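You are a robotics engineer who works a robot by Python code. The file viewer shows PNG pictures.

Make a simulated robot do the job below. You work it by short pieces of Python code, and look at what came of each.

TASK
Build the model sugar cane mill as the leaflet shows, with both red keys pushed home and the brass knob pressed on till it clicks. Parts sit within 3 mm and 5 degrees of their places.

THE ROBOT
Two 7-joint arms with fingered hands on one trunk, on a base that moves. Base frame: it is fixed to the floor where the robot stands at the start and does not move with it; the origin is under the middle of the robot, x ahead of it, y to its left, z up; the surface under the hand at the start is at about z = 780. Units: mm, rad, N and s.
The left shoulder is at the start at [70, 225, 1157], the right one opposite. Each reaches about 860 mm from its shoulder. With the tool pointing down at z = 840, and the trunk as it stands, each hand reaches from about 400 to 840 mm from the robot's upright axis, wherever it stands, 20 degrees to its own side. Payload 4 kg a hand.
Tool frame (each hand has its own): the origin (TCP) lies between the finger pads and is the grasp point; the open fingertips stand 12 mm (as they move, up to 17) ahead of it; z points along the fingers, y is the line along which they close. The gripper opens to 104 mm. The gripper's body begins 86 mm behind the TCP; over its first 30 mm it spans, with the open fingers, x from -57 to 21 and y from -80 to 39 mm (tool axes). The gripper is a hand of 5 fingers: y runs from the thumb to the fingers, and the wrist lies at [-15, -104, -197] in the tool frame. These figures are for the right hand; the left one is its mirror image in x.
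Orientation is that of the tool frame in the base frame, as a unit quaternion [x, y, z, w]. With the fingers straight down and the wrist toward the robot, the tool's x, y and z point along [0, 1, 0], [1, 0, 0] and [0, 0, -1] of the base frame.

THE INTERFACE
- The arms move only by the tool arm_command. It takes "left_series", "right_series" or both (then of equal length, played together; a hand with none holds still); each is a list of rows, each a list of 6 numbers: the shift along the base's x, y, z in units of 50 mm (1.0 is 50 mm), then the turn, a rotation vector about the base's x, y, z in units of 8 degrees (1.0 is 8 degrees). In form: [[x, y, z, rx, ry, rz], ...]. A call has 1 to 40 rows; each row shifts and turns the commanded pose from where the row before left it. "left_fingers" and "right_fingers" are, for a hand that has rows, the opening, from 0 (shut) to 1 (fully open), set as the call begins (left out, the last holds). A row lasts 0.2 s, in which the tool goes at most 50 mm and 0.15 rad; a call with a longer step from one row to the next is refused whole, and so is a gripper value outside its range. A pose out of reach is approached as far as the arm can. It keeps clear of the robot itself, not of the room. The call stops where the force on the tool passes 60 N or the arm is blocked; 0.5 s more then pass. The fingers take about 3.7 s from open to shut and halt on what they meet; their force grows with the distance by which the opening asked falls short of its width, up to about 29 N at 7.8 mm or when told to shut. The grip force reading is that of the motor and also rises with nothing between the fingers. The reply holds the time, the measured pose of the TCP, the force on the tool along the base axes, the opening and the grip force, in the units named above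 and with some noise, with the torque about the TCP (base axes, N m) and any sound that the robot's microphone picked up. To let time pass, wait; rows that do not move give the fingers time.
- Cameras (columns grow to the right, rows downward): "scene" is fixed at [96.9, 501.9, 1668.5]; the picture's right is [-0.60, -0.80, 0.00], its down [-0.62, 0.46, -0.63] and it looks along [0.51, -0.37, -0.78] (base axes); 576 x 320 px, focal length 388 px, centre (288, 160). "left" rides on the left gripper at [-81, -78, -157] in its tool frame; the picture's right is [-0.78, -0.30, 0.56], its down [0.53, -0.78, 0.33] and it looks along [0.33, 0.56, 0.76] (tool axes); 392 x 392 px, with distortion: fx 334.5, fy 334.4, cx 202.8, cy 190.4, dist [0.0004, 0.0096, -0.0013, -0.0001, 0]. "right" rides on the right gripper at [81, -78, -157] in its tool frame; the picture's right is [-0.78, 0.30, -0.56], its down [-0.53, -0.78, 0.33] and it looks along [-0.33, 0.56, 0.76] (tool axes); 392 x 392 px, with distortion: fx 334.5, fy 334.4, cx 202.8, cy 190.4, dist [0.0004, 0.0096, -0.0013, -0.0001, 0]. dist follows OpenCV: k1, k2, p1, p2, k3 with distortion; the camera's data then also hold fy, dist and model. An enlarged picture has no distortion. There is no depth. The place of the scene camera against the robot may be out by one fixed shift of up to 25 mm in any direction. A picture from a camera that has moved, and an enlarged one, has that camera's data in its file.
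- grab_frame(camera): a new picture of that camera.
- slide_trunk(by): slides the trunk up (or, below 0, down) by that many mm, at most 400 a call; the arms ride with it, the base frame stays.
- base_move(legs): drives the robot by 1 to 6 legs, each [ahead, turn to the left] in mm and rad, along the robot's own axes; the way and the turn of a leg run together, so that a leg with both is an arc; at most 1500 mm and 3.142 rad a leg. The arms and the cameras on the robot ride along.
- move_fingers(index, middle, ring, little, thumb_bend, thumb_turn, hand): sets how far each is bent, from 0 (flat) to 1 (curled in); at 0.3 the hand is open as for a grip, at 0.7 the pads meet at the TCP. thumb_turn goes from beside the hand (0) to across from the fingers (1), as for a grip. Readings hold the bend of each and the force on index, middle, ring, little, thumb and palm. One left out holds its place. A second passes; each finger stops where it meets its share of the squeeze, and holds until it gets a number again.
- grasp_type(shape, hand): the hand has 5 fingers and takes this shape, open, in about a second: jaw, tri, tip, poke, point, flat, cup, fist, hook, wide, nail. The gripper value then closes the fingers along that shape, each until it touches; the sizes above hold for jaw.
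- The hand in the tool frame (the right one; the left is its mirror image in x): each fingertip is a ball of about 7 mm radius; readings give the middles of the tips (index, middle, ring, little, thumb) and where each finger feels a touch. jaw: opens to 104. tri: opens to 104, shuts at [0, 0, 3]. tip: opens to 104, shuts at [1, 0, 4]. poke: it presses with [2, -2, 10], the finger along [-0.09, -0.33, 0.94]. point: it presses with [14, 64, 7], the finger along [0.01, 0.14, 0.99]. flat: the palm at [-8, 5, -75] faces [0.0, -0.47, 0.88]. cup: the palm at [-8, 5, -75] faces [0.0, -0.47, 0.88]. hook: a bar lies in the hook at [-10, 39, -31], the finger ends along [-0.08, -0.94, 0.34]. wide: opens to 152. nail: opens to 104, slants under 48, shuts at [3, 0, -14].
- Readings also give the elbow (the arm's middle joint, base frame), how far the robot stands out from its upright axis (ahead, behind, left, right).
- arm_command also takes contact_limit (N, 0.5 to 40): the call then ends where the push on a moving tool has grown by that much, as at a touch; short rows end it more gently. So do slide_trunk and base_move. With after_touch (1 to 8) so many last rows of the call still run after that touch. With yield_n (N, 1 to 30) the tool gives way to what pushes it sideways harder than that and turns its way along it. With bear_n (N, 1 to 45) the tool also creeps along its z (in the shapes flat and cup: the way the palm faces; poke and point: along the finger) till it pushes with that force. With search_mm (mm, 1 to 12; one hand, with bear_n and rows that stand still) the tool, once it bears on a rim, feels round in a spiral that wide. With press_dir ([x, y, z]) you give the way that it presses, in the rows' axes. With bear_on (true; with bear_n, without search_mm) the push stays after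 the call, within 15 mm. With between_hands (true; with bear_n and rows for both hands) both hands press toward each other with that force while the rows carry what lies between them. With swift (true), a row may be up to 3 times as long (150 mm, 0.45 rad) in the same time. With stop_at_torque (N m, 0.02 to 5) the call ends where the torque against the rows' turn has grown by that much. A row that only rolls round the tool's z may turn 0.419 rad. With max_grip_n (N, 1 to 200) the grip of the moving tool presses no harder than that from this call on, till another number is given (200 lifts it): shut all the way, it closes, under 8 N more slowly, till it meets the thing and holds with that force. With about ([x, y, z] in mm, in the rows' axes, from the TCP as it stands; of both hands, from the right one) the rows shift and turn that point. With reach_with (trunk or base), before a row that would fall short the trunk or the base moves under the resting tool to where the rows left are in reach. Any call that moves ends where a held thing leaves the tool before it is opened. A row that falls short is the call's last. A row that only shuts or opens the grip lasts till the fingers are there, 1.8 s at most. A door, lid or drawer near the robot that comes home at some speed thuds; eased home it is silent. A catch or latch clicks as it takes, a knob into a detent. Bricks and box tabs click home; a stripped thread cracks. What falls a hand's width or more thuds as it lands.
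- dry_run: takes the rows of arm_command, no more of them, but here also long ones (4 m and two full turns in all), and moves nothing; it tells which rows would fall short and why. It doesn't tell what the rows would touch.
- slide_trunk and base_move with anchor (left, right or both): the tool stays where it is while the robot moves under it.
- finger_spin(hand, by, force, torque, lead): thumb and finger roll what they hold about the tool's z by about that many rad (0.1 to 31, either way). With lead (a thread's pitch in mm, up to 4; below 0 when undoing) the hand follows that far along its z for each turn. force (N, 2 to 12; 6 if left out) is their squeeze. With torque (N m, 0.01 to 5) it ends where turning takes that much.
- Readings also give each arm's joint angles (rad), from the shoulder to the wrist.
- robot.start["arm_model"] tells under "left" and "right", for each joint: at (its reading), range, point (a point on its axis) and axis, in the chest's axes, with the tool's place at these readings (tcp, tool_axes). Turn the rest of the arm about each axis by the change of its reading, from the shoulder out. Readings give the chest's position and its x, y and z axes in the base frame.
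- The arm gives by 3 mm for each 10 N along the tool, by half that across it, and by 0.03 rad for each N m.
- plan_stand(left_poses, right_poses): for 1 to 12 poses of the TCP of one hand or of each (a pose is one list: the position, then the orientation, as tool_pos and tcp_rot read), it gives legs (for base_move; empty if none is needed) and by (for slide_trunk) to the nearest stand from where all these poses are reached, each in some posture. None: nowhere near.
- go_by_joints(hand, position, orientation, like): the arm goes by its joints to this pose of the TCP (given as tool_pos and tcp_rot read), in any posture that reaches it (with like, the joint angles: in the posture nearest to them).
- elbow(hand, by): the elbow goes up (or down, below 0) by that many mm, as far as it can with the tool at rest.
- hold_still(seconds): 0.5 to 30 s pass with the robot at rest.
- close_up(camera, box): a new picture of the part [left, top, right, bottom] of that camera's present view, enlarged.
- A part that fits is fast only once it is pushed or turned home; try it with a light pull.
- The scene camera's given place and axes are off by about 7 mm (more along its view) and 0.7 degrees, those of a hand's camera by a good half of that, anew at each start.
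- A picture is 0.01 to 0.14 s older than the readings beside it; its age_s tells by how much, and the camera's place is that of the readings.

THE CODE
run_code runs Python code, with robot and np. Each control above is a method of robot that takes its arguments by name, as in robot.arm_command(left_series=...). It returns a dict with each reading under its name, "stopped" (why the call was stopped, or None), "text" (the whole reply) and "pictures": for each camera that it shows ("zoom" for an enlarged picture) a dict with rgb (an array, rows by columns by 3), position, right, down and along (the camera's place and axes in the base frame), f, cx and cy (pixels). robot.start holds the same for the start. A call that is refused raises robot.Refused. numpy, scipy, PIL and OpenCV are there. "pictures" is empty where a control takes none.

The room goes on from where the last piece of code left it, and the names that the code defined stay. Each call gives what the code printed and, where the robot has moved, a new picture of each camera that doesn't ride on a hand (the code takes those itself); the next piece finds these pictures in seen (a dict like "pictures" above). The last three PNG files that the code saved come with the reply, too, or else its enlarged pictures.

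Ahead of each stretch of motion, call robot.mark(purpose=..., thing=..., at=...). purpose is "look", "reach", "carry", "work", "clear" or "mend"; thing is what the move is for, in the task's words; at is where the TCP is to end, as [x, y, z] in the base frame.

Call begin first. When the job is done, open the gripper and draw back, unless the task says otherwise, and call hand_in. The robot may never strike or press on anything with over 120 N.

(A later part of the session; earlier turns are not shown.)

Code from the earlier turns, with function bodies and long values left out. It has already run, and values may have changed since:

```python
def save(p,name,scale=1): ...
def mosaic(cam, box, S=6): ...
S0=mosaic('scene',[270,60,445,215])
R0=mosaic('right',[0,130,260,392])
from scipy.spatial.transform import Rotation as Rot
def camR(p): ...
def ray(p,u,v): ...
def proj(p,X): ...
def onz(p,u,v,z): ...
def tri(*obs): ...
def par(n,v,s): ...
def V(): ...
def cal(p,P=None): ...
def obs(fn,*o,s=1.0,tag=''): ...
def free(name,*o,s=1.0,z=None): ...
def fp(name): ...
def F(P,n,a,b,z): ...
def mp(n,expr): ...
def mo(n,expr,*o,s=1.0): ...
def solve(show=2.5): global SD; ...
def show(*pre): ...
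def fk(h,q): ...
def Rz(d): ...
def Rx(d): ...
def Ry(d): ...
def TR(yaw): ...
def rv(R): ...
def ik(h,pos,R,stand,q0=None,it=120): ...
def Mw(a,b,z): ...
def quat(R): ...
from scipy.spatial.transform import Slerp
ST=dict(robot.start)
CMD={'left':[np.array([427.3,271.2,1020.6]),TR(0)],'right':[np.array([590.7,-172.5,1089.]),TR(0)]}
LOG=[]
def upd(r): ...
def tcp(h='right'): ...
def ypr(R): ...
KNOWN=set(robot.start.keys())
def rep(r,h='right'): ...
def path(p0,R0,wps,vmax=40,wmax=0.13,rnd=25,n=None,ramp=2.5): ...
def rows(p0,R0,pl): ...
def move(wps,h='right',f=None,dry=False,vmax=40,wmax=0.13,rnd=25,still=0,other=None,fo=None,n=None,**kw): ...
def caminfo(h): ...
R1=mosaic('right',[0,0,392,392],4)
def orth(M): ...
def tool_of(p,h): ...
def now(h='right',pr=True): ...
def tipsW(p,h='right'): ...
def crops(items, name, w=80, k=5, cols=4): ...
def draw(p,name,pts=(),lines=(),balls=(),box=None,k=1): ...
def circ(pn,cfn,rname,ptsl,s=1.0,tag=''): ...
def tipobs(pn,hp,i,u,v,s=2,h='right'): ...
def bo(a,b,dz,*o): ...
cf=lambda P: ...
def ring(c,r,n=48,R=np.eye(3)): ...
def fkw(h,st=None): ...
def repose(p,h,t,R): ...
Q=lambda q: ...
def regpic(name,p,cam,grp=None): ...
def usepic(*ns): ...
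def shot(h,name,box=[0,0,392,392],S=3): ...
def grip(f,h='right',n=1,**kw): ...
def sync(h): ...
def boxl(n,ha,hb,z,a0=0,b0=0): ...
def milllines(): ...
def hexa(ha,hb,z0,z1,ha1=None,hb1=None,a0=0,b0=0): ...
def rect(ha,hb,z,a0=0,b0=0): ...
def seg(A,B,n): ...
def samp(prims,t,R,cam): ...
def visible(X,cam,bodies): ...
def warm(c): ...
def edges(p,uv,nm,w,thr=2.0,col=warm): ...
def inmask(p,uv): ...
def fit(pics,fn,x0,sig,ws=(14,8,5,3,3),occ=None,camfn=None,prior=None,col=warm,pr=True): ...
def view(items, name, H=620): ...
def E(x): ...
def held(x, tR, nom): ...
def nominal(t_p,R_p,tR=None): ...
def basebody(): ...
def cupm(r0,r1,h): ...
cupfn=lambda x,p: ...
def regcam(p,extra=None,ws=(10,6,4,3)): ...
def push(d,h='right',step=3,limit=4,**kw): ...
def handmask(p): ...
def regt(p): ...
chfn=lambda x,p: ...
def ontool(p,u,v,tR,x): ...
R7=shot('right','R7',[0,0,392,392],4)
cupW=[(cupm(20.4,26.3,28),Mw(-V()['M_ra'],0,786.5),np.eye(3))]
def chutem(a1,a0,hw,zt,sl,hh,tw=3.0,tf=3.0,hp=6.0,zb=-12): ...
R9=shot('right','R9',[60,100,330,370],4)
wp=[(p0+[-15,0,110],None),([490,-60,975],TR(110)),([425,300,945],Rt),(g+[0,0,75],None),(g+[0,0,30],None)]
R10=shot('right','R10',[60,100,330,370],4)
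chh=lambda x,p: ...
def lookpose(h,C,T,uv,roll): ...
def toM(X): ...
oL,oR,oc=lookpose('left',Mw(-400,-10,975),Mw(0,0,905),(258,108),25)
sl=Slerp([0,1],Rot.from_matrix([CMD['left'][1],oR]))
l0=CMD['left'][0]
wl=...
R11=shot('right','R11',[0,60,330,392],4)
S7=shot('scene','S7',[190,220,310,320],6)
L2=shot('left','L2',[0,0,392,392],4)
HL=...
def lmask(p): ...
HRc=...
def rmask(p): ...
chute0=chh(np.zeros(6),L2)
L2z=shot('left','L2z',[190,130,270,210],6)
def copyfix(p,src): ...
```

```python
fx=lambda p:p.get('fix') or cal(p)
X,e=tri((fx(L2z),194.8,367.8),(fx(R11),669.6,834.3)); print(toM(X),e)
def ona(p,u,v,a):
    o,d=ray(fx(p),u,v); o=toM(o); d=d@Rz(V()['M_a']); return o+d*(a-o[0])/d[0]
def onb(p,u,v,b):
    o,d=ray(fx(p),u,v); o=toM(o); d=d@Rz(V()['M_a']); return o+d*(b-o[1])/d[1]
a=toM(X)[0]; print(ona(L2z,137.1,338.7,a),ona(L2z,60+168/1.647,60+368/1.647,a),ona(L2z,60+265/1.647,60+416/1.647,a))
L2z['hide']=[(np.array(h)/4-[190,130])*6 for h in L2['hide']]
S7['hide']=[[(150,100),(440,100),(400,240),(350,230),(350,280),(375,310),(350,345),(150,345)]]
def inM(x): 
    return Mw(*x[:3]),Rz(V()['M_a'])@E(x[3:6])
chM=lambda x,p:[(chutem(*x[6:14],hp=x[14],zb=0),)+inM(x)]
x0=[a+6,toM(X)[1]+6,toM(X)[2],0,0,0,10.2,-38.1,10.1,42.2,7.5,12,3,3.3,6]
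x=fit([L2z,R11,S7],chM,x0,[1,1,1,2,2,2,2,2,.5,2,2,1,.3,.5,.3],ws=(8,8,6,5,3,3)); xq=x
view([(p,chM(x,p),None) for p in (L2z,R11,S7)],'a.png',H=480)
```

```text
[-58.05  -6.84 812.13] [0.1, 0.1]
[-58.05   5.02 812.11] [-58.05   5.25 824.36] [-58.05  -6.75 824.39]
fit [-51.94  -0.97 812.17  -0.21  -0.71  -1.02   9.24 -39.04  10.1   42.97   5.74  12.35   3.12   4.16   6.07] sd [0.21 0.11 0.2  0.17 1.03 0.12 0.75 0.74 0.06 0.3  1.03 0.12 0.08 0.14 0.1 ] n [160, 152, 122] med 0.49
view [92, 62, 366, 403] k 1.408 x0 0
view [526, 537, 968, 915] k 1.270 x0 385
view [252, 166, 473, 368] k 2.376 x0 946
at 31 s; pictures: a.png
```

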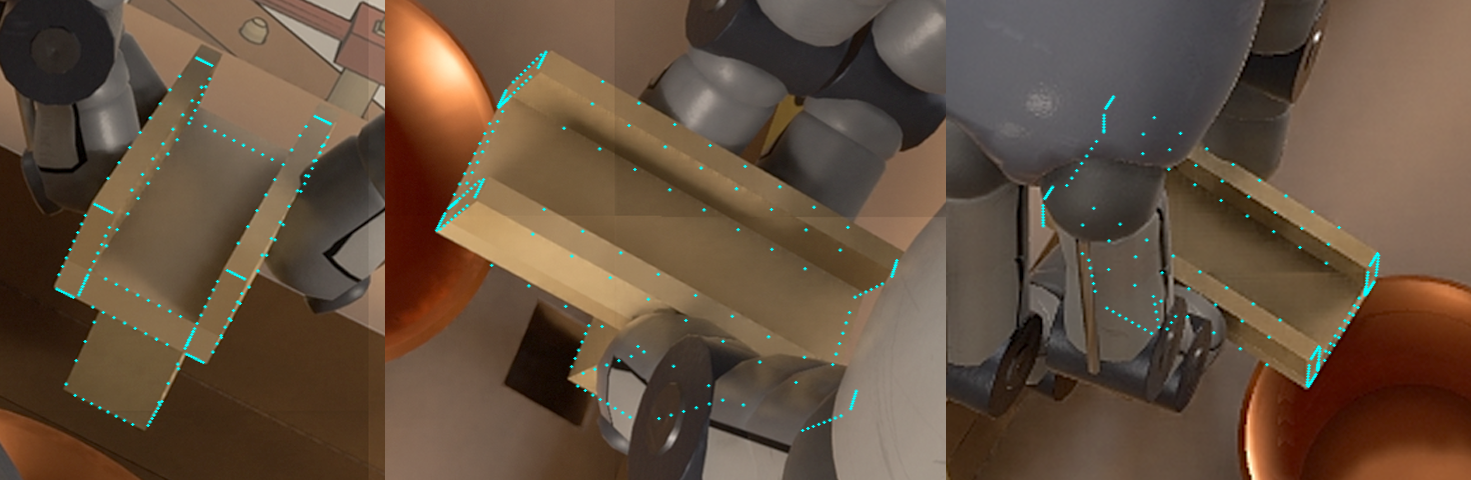

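```python
def dM(d): return Rz(V()['M_a'])@np.array(d,float)
def nudge(d,rot=(0,0,0),about=None,h='right',vmax=6,still=1,**kw):
    # d, rot in the mill's axes; about: world point that is to move by d
    D=E(dM(rot)); t=tcp(h)[0]; sh=dM(d)
    if about is not None: sh=sh+(D@(t-about)+about-t)
    return move([(CMD[h][0]+sh,D@CMD[h][1])],h=h,vmax=vmax,still=still,**kw)
r=nudge([-2.15,0.95,-11.3],(0.2,0,0.8),about=Mw(*xq[:3]))
R12=shot('right','R12',[0,60,330,392],4); L3=shot('left','L3',[190,140,270,220],6); copyfix(L3,L2); print(L3['orig']['position'],L2['orig']['position'],ST['left_tool_pos'])
x0=xq.copy(); x0[:6]+=[-2.15,0.95,-11.3,0.2,0,0.8]
R12['hide']=[rmask(R12)]; regcam(R12,chM(x0,0)+cupW); L3['hide']=[lmask(L3)]
x=fit([L3,R12],chM,x0,[1,1,1,.1,.1,.3]+[1e-3]*9,ws=(8,6,5,3,3),occ=lambda p:cupW)
view([(L3,chM(x,0),None),(R12,chM(x,0),[560,700,800,940])],'a.png',H=480)
```

```text
t 31.7 stop: None | right [420.9 356.8 840.5] yaw 115.88 tilt [0.33 0.08] cmd [419.33 358.7  841.17] F [0.2, 0.2, -0.9] T [0.01, 0.02, 0.02] w 17.2 g 13.8 ff [6.0, 6.2, 0.0, 0.1, 12.1, 0.1] {'right_touch': [[8.5, 9.7, 3.6], [-8.1, 10.3, 3.0], None, None, [-0.3, -10.2, 1.5]], "right joints allow a turn about the tool's z of": [2.443, -1.047]}
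[119.  207.5 974.8] [118.9 207.3 974.7] [263.5, 269.9, 863.4]
fit [ 0.63 -1.14  0.49 -0.02 -0.05 -0.06] sd [0.38 0.34 0.19 0.08 0.09 0.06] n [69] med 0.35
fit [-54.45  -1.59 801.06  -0.    -0.69  -0.43   9.24 -39.04  10.1   42.97   5.74  12.35   3.12   4.16   6.07] sd [0.06 0.07 0.08 0.09 0.08 0.1  0.   0.   0.   0.   0.   0.   0.   0.   0.  ] n [166, 148] med 0.50
view [68, 60, 341, 398] k 1.420 x0 0
view [560, 700, 800, 940] k 2.000 x0 387
at 32 s; pictures: scene, a.png
```

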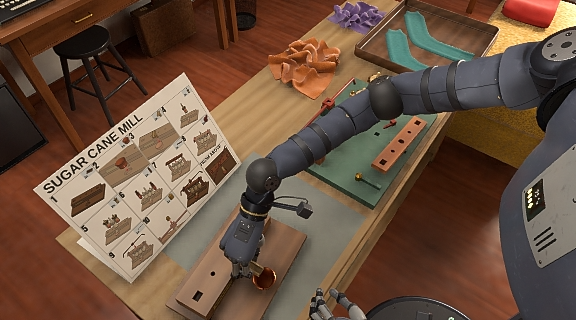

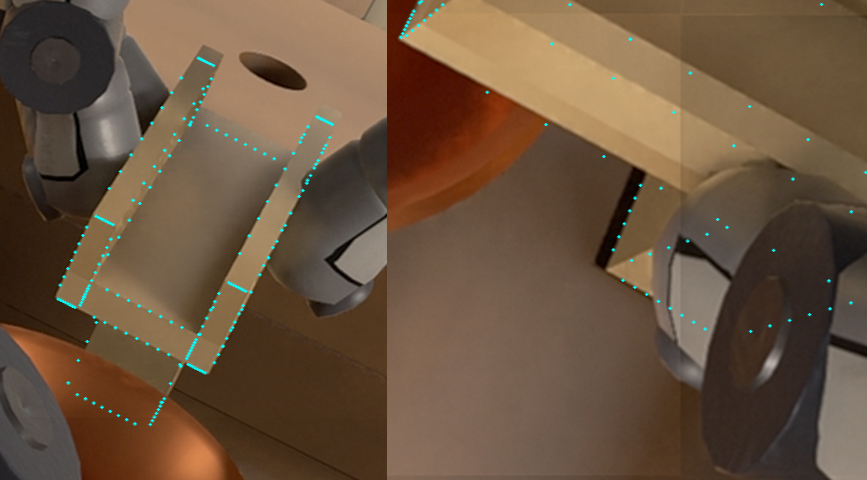

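```python
xq=x.copy()
r=nudge([0.3,1.6,-1.2])
R13=shot('right','R13',[0,60,330,392],4); L4=shot('left','L4',[190,140,270,220],6); copyfix(L4,L2); print(L4['orig']['position'],ST['left_tool_pos'])
x0=xq.copy(); x0[:3]+=[0.3,1.6,-1.2]
R13['hide']=[rmask(R13)]; regcam(R13,chM(x0,0)+cupW); L4['hide']=[lmask(L4)]
x=fit([L4,R13],chM,x0,[1,1,1,.1,.1,.3]+[1e-3]*9,ws=(8,6,5,3,3),occ=lambda p:cupW)
view([(L4,chM(x,0),None),(R13,chM(x,0),[560,700,800,940])],'a.png',H=400)
for l in LOG[-3:]: print(fkw('right',l)[0],l['right_tool_pos'],l['right_joint angles'],l['right_elbow'],l['chest position'])
print([p['orig']['position'] for p in (R11,R12,R13)],[p['fix']['position'] for p in (R11,R12,R13)])
```

```text
t 32.2 stop: None | right [419.6 358.2 840.2] yaw 115.88 tilt [0.33 0.08] cmd [418.93 360.27 839.97] F [-0.2, 0.5, -0.3] T [-0.03, 0.01, 0.03] w 17.2 g 14.6 ff [6.1, 6.3, 0.0, 0.0, 12.1, 0.0] {'right_touch': [[8.8, 9.4, 4.0], [-7.9, 10.2, 3.3], None, None, [0.4, -10.2, 2.3]], "right joints allow a turn about the tool's z of": [2.443, -1.047]}
[119.  207.5 974.8] [263.5, 269.9, 863.4]
fit [ 1.01 -0.44  0.45 -0.04 -0.02 -0.07] sd [0.39 0.35 0.2  0.08 0.09 0.06] n [66] med 0.39
fit [-54.21  -0.22 800.72  -0.02  -0.66  -0.46   9.24 -39.04  10.1   42.97   5.74  12.35   3.12   4.16   6.07] sd [0.06 0.07 0.08 0.09 0.08 0.1  0.   0.   0.   0.   0.   0.   0.   0.   0.  ] n [159, 147] med 0.50
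view [60, 58, 334, 396] k 1.183 x0 0
view [560, 700, 800, 940] k 1.667 x0 324
[422.91 358.16 851.37] [422.4, 359.9, 852.0] [0.901, 0.393, -1.243, 1.278, 1.333, -0.862, -0.616] [460.8, -38.9, 1100.8] [0.3, -0.7, 1290.9]
[420.57 356.8  840.62] [420.9, 356.8, 840.5] [0.885, 0.384, -1.244, 1.257, 1.337, -0.85, -0.644] [455.6, -34.4, 1099.0] [0.3, -0.7, 1290.9]
[420.37 357.88 839.66] [419.6, 358.2, 840.2] [0.885, 0.379, -1.244, 1.25, 1.337, -0.85, -0.646] [457.9, -32.9, 1097.9] [0.4, -0.7, 1290.9]
[array([ 382.1,  252.7, 1007.5]), array([381.8, 250.4, 995.8]), array([381.8, 252.2, 996.2])] [array([ 386.49,  251.85, 1008.74]), array([385.31, 249.46, 997.79]), array([384.8 , 250.74, 997.5 ])]
at 32 s; pictures: scene, a.png
```

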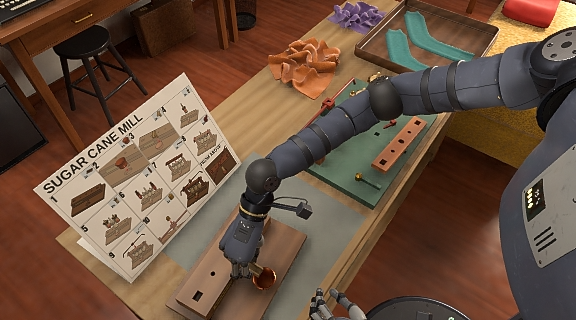

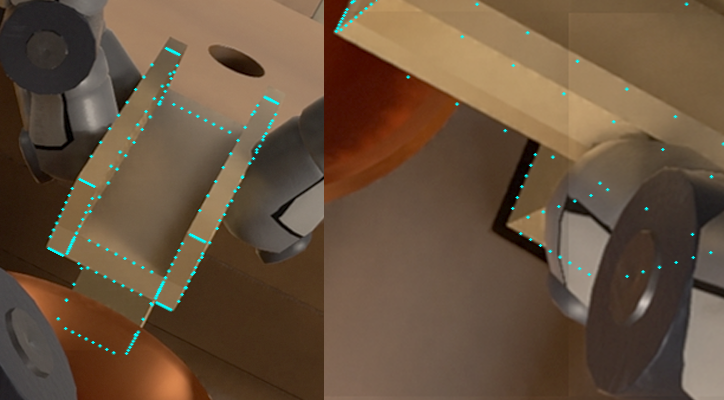

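```python
xq=x.copy(); z0=tcp()[0][2]
r=push(dM([0,0.2,-19.5]),step=2,limit=4)
print('sank',z0-tcp()[0][2])
```

```text
t 34.7 stop: stopped in row 10 (right hand): the force on the tool changed by as much as was asked; the commanded pose now lies on the row's line, as far along as the tool got | right [420.4 360.2 826.6] yaw 115.88 tilt [0.33 0.08] cmd [419.73 362.27 826.37] F [-0.2, 0.6, 1.3] T [0.01, 0.0, 0.01] w 16.7 g 13.8 ff [6.7, 5.6, 0.0, 0.1, 11.9, 0.0] {'right_touch': [[8.4, 10.0, 3.6], [-9.3, 9.7, 3.8], None, None, [0.1, -9.7, 2.8]], "right joints allow a turn about the tool's z of": [2.443, -1.047], 'stopped in row 10 (right hand)': "the force on the tool changed by as much as was asked; the commanded pose now lies on the row's line, as far along as the tool got"}
sank 13.600000000000023
at 35 s; pictures: scene
```

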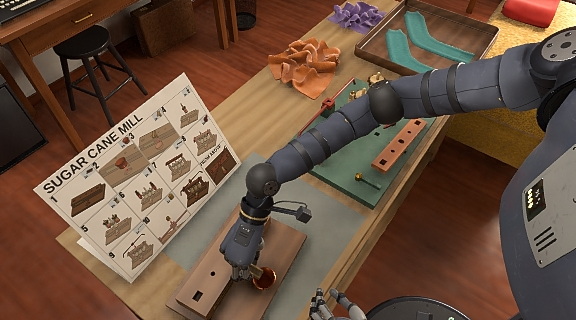

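```python
R14=shot('right','R14',[0,60,330,392],4); L5=shot('left','L5',[180,150,260,230],6); copyfix(L5,L2); print(L5['orig']['position'])
x0=xq.copy(); x0[:3]+=[0,0.2,-13.6]
R14['hide']=[rmask(R14)]; regcam(R14,chM(x0,0)+cupW); L5['hide']=[lmask(L5)]
x=fit([L5,R14],chM,x0,[1,1,1,1,1,.5]+[1e-3]*9,ws=(8,6,5,3,3),occ=lambda p:cupW+[basebody()]); chW=chM(x,0)
view([(L5,chM(x,0),None),(R14,chM(x,0),None)],'a.png',H=400)
# rollers
def rollerm(mid,R=20.,H=80.,rp=4.6,Hp=107.,Rt=28.,t0=60.,t1=76.,Hs=126.,Hq=141.,hq=5.2,rb=3.6,teeth=True,pin=0):
    pr=[('fru',0.8,R,H-0.8,R,3,16)]
    if mid: pr+=[('fru',H,rp,Hs,rp,0),hexa(hq,hq,Hs,Hq),('fru',Hq,rb,Hp-1.2,rb,0,5),('fru',Hp-1.2,rb,Hp,rb-1,2,1)]
    else: pr+=[('fru',H,rp,Hp-3,rp,0),('fru',Hp-3,rp,Hp,rp-1.6,2,2)]
    if teeth:
        for k in range(12):
            v=np.array([[R,1.9,t0],[R,-1.9,t0],[R,-1.9,t1],[R,1.9,t1],[Rt,1.2,t0],[Rt,-1.2,t0],[Rt,-1.2,t1],[Rt,1.2,t1]]); pr.append(('hex',v@Rz(30*k).T))
    if pin: pr+=[('fru',-pin+3,4.6,0.8,4.6,0,8),('fru',-pin,3.0,-pin+3,4.6,1,2)]
    return pr
view([(R0,None,[160,440,580,860]),(R7,None,[800,1330,1140,1568]),(S0,None,[400,160,640,460])],'b.png',H=520)
```

```text
[118.9 207.3 974.9]
fit [-0.17 -0.39 -0.24 -0.06 -0.06 -0.05] sd [0.38 0.32 0.18 0.08 0.09 0.06] n [49] med 0.42
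fit [-53.71   0.13 787.22  -0.06  -1.07  -0.07   9.24 -39.04  10.1   42.97   5.74  12.35   3.12   4.16   6.07] sd [0.13 0.22 0.17 0.31 0.23 0.12 0.   0.   0.   0.   0.   0.   0.   0.   0.  ] n [133, 136] med 0.54
view [89, 58, 361, 390] k 1.205 x0 0
view [525, 540, 968, 915] k 1.067 x0 327
view [160, 440, 580, 860] k 1.238 x0 0
view [800, 1330, 1140, 1568] k 2.185 x0 520
view [400, 160, 640, 460] k 1.733 x0 1262
at 35 s; pictures: a.png, b.png
```

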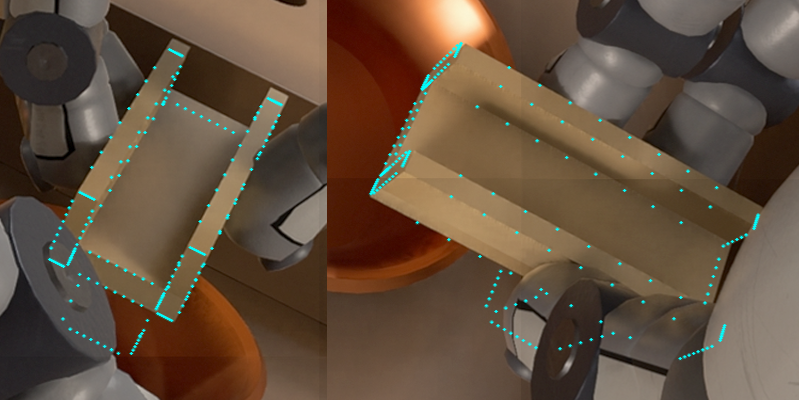

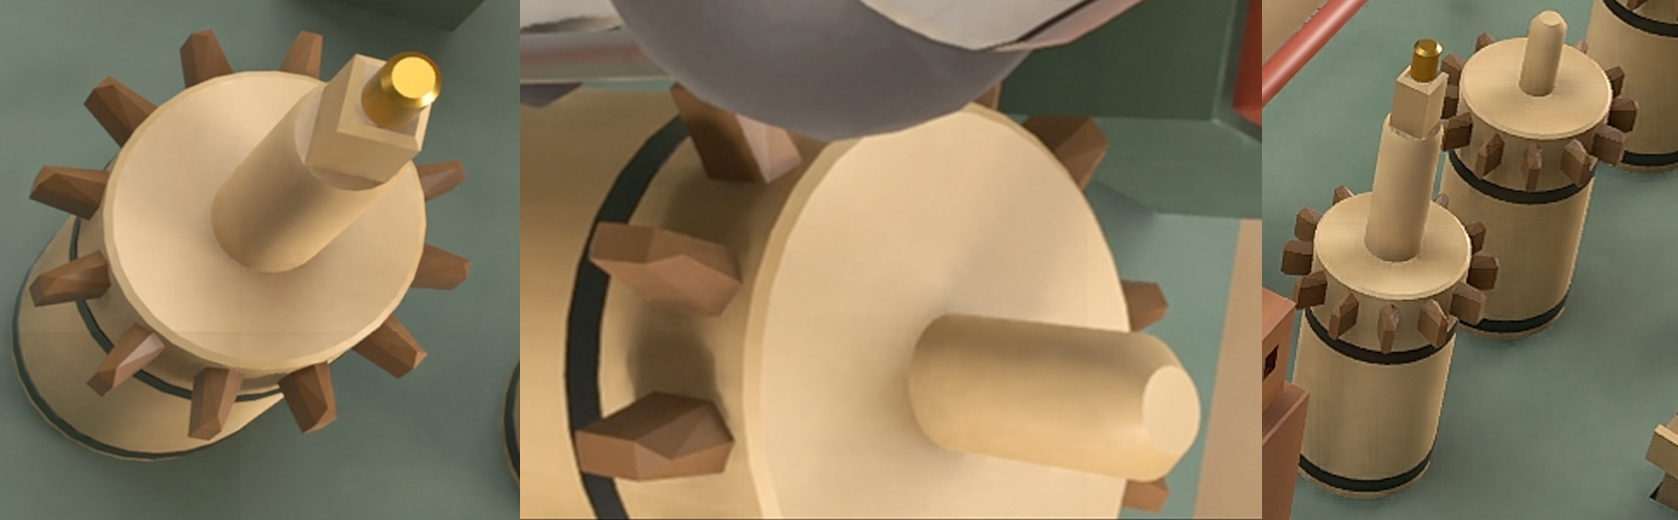

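```python
def toothm(R,Rt,zc,hr=3.2,ht=1.7,e0=9.,e1=6.5):
    out=[]
    for k in range(12):
        for s in (1,-1):
            v=np.array([[R,hr,zc+s*1.5],[R,-hr,zc+s*1.5],[Rt,-ht,zc+s*1.5],[Rt,ht,zc+s*1.5],[R,0.7,zc+s*e0],[R,-0.7,zc+s*e0],[Rt,-0.7,zc+s*e1],[Rt,0.7,zc+s*e1]]); out.append(('hex',v@Rz(30*k).T))
    return out
RS=dict(R=20.5,H=80.,Rt=29.,zc=67.)
def rolm(mid,R,H,rp,Hp,Hs=126.,Hq=141.,hq=5.2,rb=3.6,teeth=True,pin=0):
    return rollerm(mid,R,H,rp,Hp,Hs=Hs,Hq=Hq,hq=hq,rb=rb,teeth=False,pin=pin)+(toothm(R,RS['Rt'],RS['zc']) if teeth else [])
Tz=V()['T_z']
R7['hide']=[[(620,1180),(860,1160),(950,950),(1200,820),(1560,820),(1560,1560),(1450,1480),(1300,1200),(1030,1360),(950,1398),(860,1375),(760,1378),(660,1340)]]
R0['hide']=[[(1280,910),(1330,760),(1560,540),(1560,1250),(850,1450),(940,1200),(1210,1000)]]
def rfn(x,p,teeth=False):
    return [(rolm(1,x[9],x[10],*x[13:19],teeth=teeth),np.array([x[0],x[1],Tz]),Rz(x[2]))]+[(rolm(0,*x[9:13],teeth=teeth),np.array([x[i],x[i+1],Tz]),Rz(x[i+2])) for i in (3,6)]
x0=np.array(list(fp('pinM')[:2])+[17]+list(fp('pin1')[:2])+[17]+list(fp('pin2')[:2])+[17,20.5,80,4.7,107,7.5,152,126,141,5.3,3.6])
xr=fit([R0,R1,R7,S0],rfn,x0,[2,2,5,2,2,1,2,2,1,1,3,.5,2,.5,2,3,3,.5,.4],ws=(12,12,8,8,5,3,3),occ=lambda p:[(toothm(20.5,29,67),b[1],b[2]) for b in rfn(x0,p)])
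view([(R0,rfn(xr,0,True),None)],'a.png',H=640)
view([(R1,rfn(xr,0,True)[:1],None),(S0,rfn(xr,0,True),None)],'b.png',H=500)
```

```text
fit [ 625.33 -120.7    17.03  648.63 -197.38   17.    674.61 -283.45   17.     21.55   81.15    4.71  106.45    8.02  152.61  125.69  141.41    5.08    3.5 ] sd [0.06 0.03 0.68 0.06 0.05 1.   0.07 0.08 1.   0.03 0.1  0.04 0.1  0.06 0.11 0.19 0.14 0.04 0.04] n [471, 211, 108, 468] med 0.37
view [128, 432, 1320, 983] k 1.162 x0 0
view [648, 716, 1187, 1053] k 1.484 x0 0
view [370, 31, 738, 487] k 1.096 x0 799
at 35 s; pictures: a.png, b.png
```

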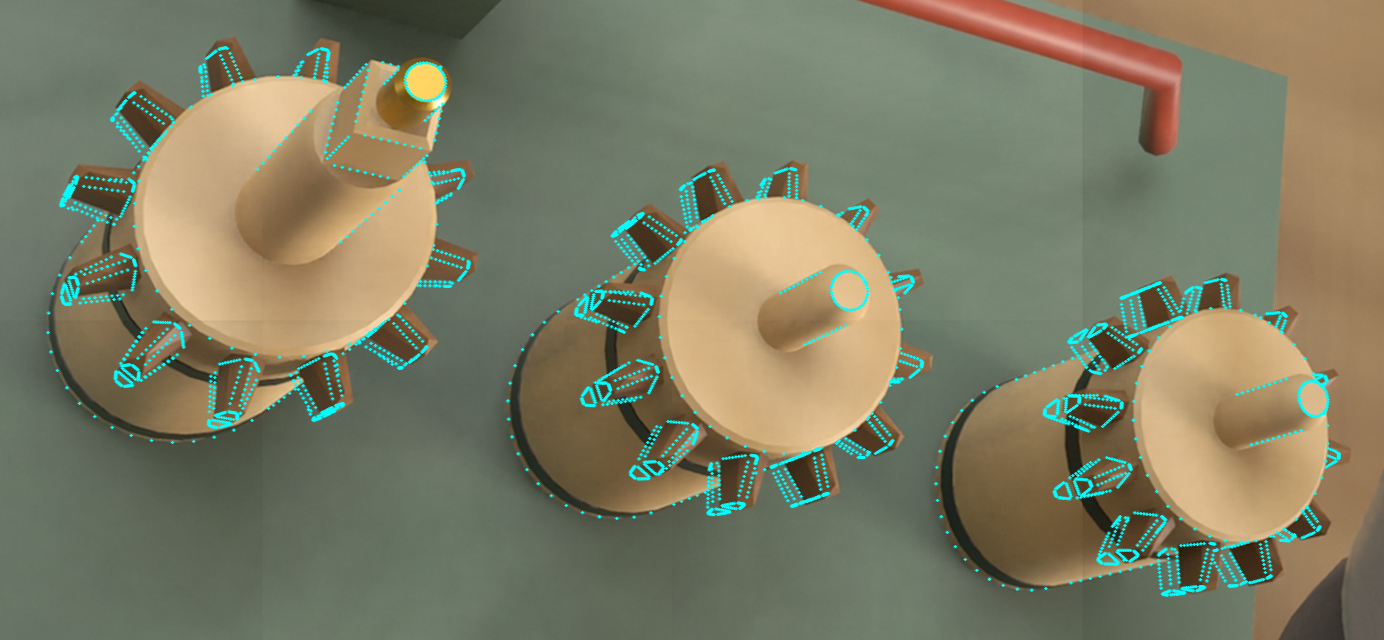

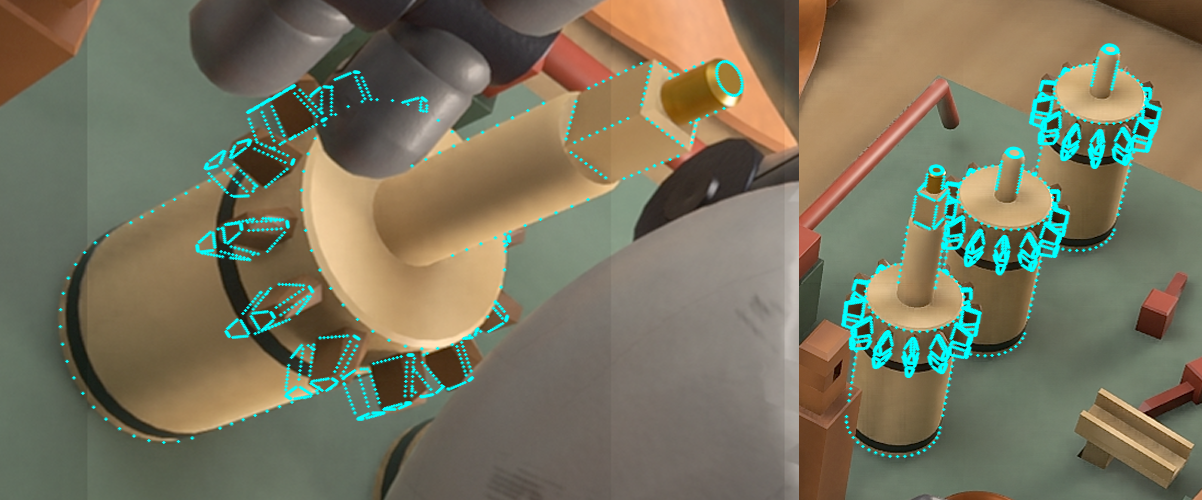

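```python
def tfn(x,p): return [(toothm(21.5,*x[3:9]),np.array([xr[i],xr[i+1],Tz]),Rz(x[j])) for j,i in enumerate((0,3,6))]
xt=fit([R0,R1,R7],tfn,[17,17,17,29,71.5,3,1.7,8,6],[2,2,2,1,2,.5,.5,2,2],ws=(6,5,4,3),occ=lambda p:rfn(xr,p))
RS.update(Rt=xt[3],zc=xt[4])
TEETH=toothm(21.5,*xt[3:9])
robot.mark(purpose='clear',thing='chute',at=(CMD['right'][0]+[0,0,70]).tolist())
grip(0.31)
gm=np.array([xr[0],xr[1],899.]); ym=70
robot.mark(purpose='reach',thing='middle roller',at=gm.tolist())
p0=CMD['right'][0]
wp=[(p0+[0,0,75],None),([480,200,985],TR(100)),(gm+[-15,25,100],TR(ym)),(gm+[0,0,80],TR(ym))]
move(wp,dry=True)
r=move(wp,vmax=45,still=1)
R15=shot('right','R15',[0,60,330,392],4)
view([(R15,rfn(xr,0)[:1],[0,200,1128,1328])],'a.png',H=750)
```

```text
fit [16.7  16.71 17.19 29.52 72.17  3.48  2.15  8.17  4.3 ] sd [0.05 0.05 0.06 0.01 0.03 0.04 0.04 0.06 0.05] n [3237, 1011, 391] med 0.83
t 36.2 stop: None | right [420.9 358.6 825.4] yaw 115.88 tilt [0.33 0.08] cmd [419.73 362.27 826.37] F [-0.6, -0.2, -0.1] T [-0.01, 0.01, 0.01] w 32.7 g 0.1 ff [0.0, 0.1, 0.0, 0.0, 0.1, 0.0] {'left_mean force': [-0.14, 0.01, 0.19], 'right_mean force': [0.09, 0.16, 0.58], "right joints allow a turn about the tool's z of": [2.443, -1.047]}
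tips [[7.9, 22.3, 4.4], [-8.9, 22.8, 4.4], [0.1, -24.3, 2.9]]
18 rows: every row is in reach
right 
t 40.0 stop: None | right [ 625.1 -125.8  979.5] yaw 70.30 tilt [ 0.32 -0.17] cmd [ 625.33 -120.7   979.  ] F [0.2, -0.2, 0.8] T [-0.02, 0.0, 0.0] w 33.1 g 0.0 ff [0.0, 0.1, 0.0, 0.0, 0.0, 0.1] {"right joints allow a turn about the tool's z of": [0.175, -2.618]}
view [0, 200, 1128, 1328] k 0.665 x0 0
at 40 s; pictures: scene, a.png
```

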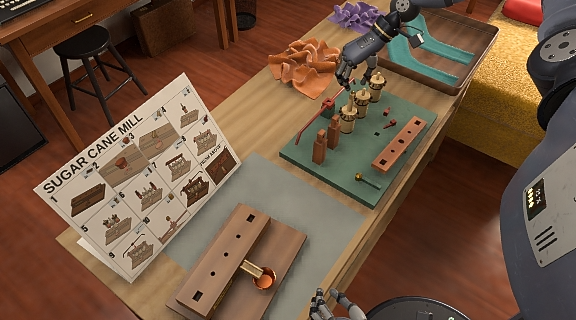

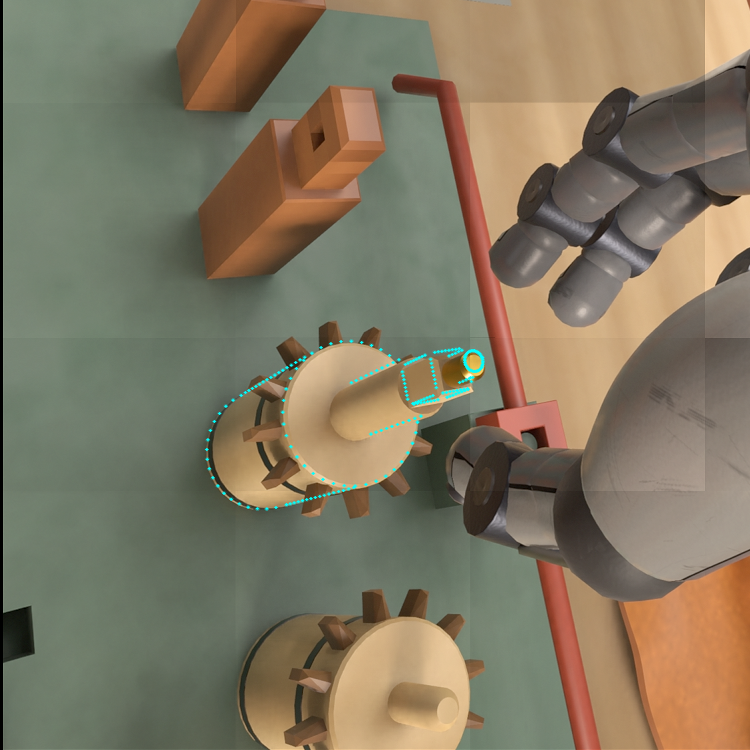

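```python
CMD['right'][0]=CMD['right'][0]+[0.2,-3.5,-0.3]
def push(d,h='right',step=3,limit=4,**kw):
    d=np.array(d,float); n=max(1,int(np.ceil(np.linalg.norm(d)/step))); u=d/np.linalg.norm(d); t0=tcp(h)[0]
    r=upd(robot.arm_command(**{h+'_series':[[float(x) for x in d/n/50]+[0,0,0]]*n},contact_limit=limit,**kw))
    CMD[h][0]=CMD[h][0]+(d if r['stopped'] is None else u*((tcp(h)[0]-CMD[h][0])@u))
    rep(r,h); print('went %.1f'%((tcp(h)[0]-t0)@u)); return r
def rep(r,h='right'):
    p,R=tcp(h); y,t=ypr(R)
    ex={k:v for k,v in r.items() if k not in KNOWN and not k.startswith('stopped') and 'allow' not in k and k!='left_mean force'}
    print('t',r.get('clock'),'stop:',r['stopped'] and r['stopped'].split('; the commanded')[0],'|',h,p,'yaw %.2f'%y,'tilt',t,'err',p-CMD[h][0],'F',ST[h+'_contact_force'],'T',ST[h+'_torque'],'w',ST[h+'_grip_width'],'ff',ST[h+'_finger forces'],ex)
R15['hide']=[[(660,850),(800,830),(900,860),(1000,660),(1320,500),(1320,1328),(1100,1110),(850,1110),(690,1010)]]
x=fit([R15],lambda x,p:[(b[0],b[1]+x,b[2]) for b in rfn(xr,0)[:2]],np.zeros(3),[2,2,1],ws=(8,5,3),occ=lambda p:tfn(xt,p))
print('true tcp',tcp()[0]-x,'cmd',CMD['right'][0])
gm=np.array([xr[0],xr[1],899.])-Rz(ym)@[1.6,0,0]
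r=move([(gm+[0,0,50],None),(gm,None)],vmax=20,still=1)
R16=shot('right','R16',[0,60,330,392],4); R16['hide']=R15['hide']+[[(730,590),(780,470),(900,330),(1320,200),(1320,500),(1100,520),(880,700)]]
x=fit([R16],lambda x,p:[(b[0],b[1]+x,b[2]) for b in rfn(xr,0)[:1]],np.zeros(3),[2,2,1],ws=(8,5,3),occ=lambda p:tfn(xt,p))
print('true tcp',tcp()[0]-x,'want',gm,'in hand axes',(tcp()[0]-x-gm)@Rz(ym))
view([(R16,rfn(xr,0)[:1],[400,300,1200,1100])],'a.png',H=600)
```

```text
fit [ 0.56 -0.69 -0.65] sd [0.09 0.04 0.18] n [310] med 0.62
true tcp [ 624.54 -125.11  980.15] cmd [ 625.53 -124.2   978.7 ]
t 41.7 stop: None | right [ 627.5 -120.6  898.8] yaw 70.42 tilt [ 0.21 -0.15] err [ 2.72  1.6  -0.2 ] F [0.4, 0.9, 0.3] T [0.03, 0.0, -0.01] w 33.1 ff [0.0, 0.1, 0.1, 0.1, 0.0, 0.1] {}
fit [ 1.24  0.99 -1.53] sd [0.18 0.1  0.24] n [109] med 1.20
true tcp [ 626.26 -121.59  900.33] want [ 624.78 -122.2   899.  ] in hand axes [ 1.08 -1.18  1.33]
view [400, 300, 1200, 1100] k 0.750 x0 0
at 42 s; pictures: scene, a.png
```

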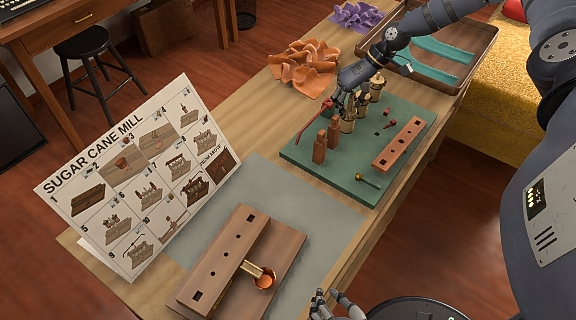

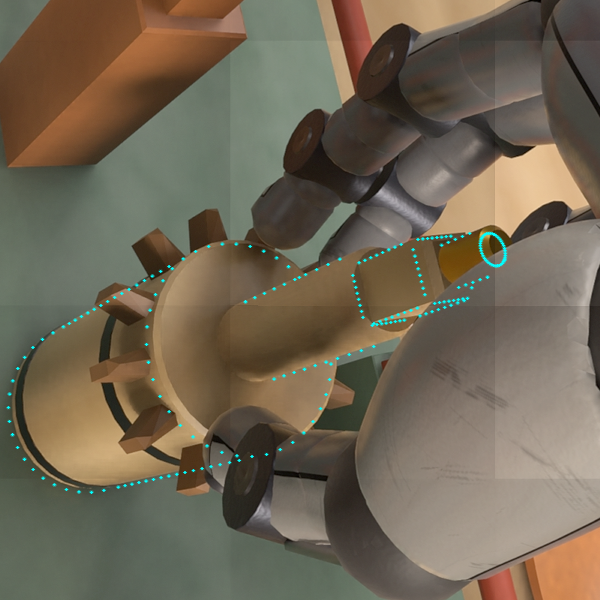

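```python
r=move([(CMD['right'][0]+Rz(ym)@[-1.3,1.7,0],None)],f=0.0,still=4,max_grip_n=14); print(ST['right_fingertips'])
R17=shot('right','R17',[0,60,330,392],4)
view([(R17,rfn(xr,0)[:1],[400,300,1200,1100])],'a.png',H=600)
```

```text
t 43.2 stop: None | right [ 623.9 -124.   899.9] yaw 70.42 tilt [ 0.21 -0.15] err [ 1.16 -1.16  0.9 ] F [-0.3, 0.5, -0.7] T [-0.01, -0.02, -0.02] w 9.1 ff [2.5, 2.5, 0.1, 0.0, 3.8, 0.0] {'right_mean force': [-0.16, 0.1, 0.13], 'right_touch': [[5.6, 4.2, 4.4], [-5.1, 5.7, 3.6], None, None, [-0.5, -9.8, 2.9]]}
[[8.4, 6.8, 4.3], [-9.1, 8.8, 4.4], [-25.1, -7.5, -56.3], [-35.7, -8.3, -61.9], [-0.5, -16.1, 2.6]]
view [400, 300, 1200, 1100] k 0.750 x0 0
at 43 s; pictures: scene, a.png
```

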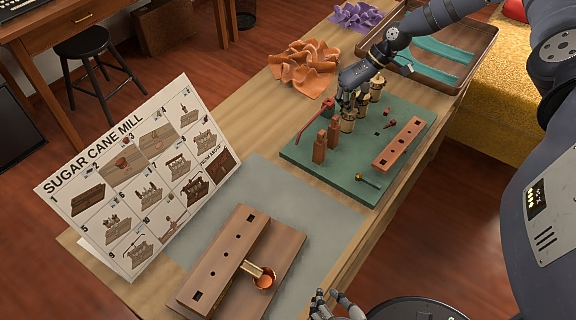

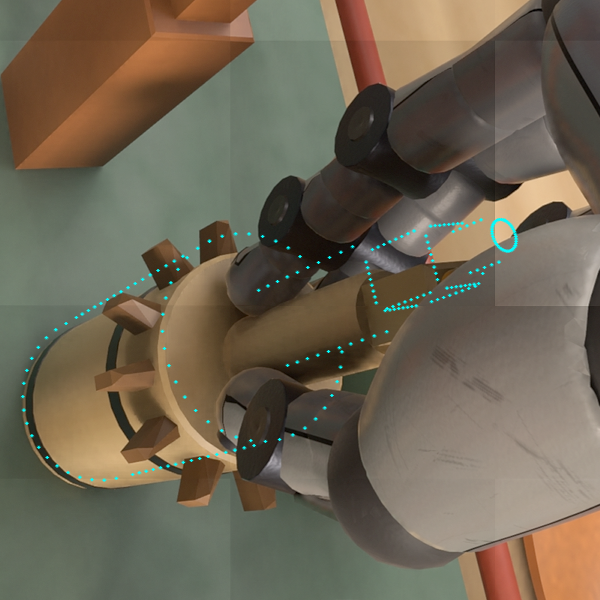

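```python
r=grip(0.0,max_grip_n=14); print(ST['right_grasp_force'],ST['right_bend'])
R18=shot('right','R18',[0,60,330,392],4); S8=shot('scene','S8',[310,70,406,150],6)
view([(R18,rfn(xr,0)[:1],[400,300,1200,1100]),(S8,rfn(xr,0)[:1],[80,60,440,420])],'a.png',H=600)
```

```text
t 43.9 stop: None | right [ 624.1 -124.1  899.4] yaw 70.42 tilt [ 0.21 -0.15] err [ 1.36 -1.26  0.4 ] F [-0.3, 0.9, -0.1] T [-0.03, 0.01, 0.01] w 9.6 ff [4.7, 4.1, 0.1, 0.0, 8.0, 0.1] {'right_mean force': [-0.19, 0.33, -0.05], 'right_touch': [[4.9, 3.7, 3.6], [-5.9, 6.5, 3.4], None, None, [0.4, -8.1, 1.9]]}
tips [[10.5, 8.0, 3.8], [-8.5, 9.2, 3.1], [0.1, -14.2, 2.0]]
11.1 [0.69, 0.69, 1.0, 1.0, 0.64, 1.0]
view [400, 300, 1200, 1100] k 0.750 x0 0
view [80, 60, 440, 420] k 1.667 x0 600
at 44 s; pictures: scene, a.png
```

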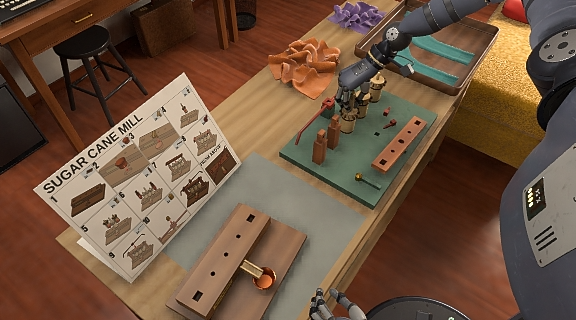

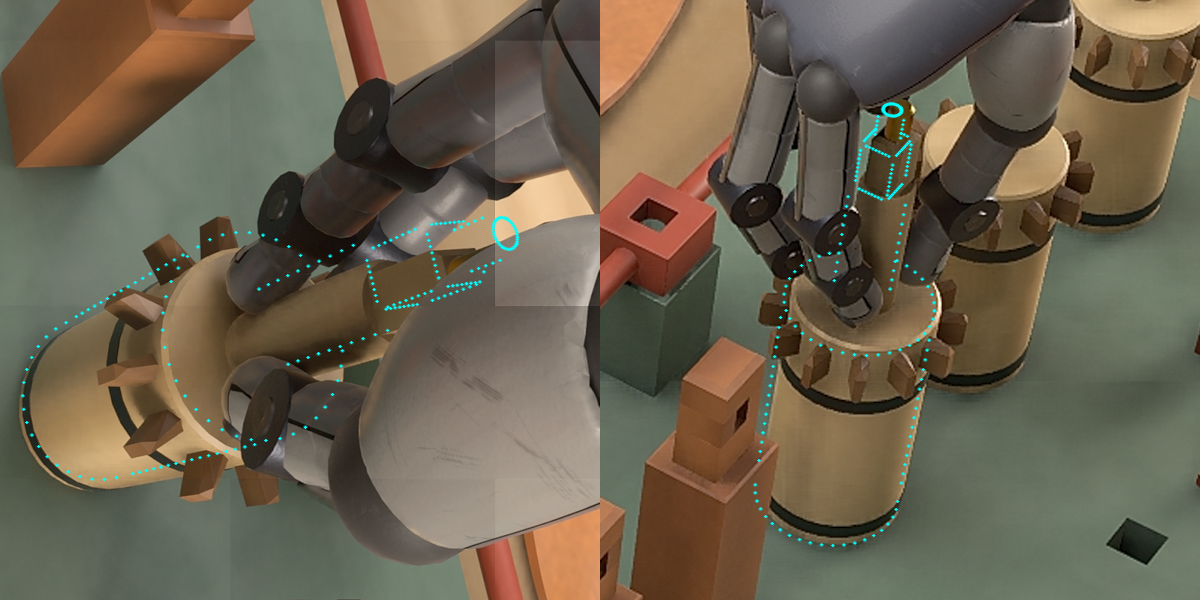

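```python
P=V(); g=Mw(0,0,P['M_zt']+98)
robot.mark(purpose='carry',thing='middle roller',at=g.tolist())
p0=CMD['right'][0]
r=move([(p0+Rz(ym)@[1.5,0,26],None)],vmax=8)
assert ST['right_finger forces'][4]>4
wp=[(p0+Rz(17)@[-25,0,70],None),(p0+Rz(17)@[-80,35,105],TR(75)),(p0+Rz(17)@[-80,200,115],TR(90)),(g+dM([0,-30,85]),TR(108)),(g+[0,0,38],None)]
r=move(wp,vmax=36,still=1)
def lshot(name,box,S=6):
    p=shot('left',name,box,S); copyfix(p,LREF); p['hide']=[lmask(p)]; d=np.linalg.norm(p['orig']['position']-LREF['orig']['position'])
    if d>0.45: print('LEFT MOVED',d)
    return p
LREF=L2
L6=lshot('L6',[190,30,350,200]); R19=shot('right','R19',[0,60,330,392],4); S9=shot('scene','S9',[170,200,300,310],6)
def midm(teeth=False,pin=16): return rolm(1,xr[9],xr[10],*xr[13:19],teeth=False,pin=pin)+(TEETH if teeth else [])
B=[(midm(),tcp()[0]-[0,0,98],Rz(55))]
view([(L6,B,[0,0,960,1020]),(S9,B,[100,50,560,560])],'a.png',H=800); view([(R19,B+[basebody()],[0,200,1128,1328])],'b.png',H=750)
```

```text
t 45.6 stop: None | right [ 624.2 -120.2  925. ] yaw 70.42 tilt [ 0.21 -0.15] err [0.94 1.23 0.  ] F [0.6, -0.6, -1.0] T [0.0, 0.02, -0.01] w 9.2 ff [6.2, 6.7, 0.1, 0.0, 11.2, 0.1] {'right_touch': [[5.4, 5.4, 3.7], [-5.9, 6.2, 4.2], None, None, [0.0, -8.1, 1.4]]}
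t 50.2 stop: None | right [478.9 388.8 969.7] yaw 108.30 tilt [0.3  0.28] err [0.93 2.41 1.71] F [1.2, -0.4, -1.6] T [0.01, -0.02, 0.0] w 8.9 ff [5.8, 7.0, 0.0, 0.1, 11.0, 0.0] {'right_touch': [[4.5, 4.3, 2.8], [-6.2, 5.8, 4.1], None, None, [-0.5, -8.0, 1.4]]}
view [0, 0, 960, 1020] k 0.784 x0 0
view [100, 50, 560, 560] k 1.569 x0 752
view [0, 200, 1128, 1328] k 0.665 x0 0
at 50 s; pictures: scene, a.png, b.png
```

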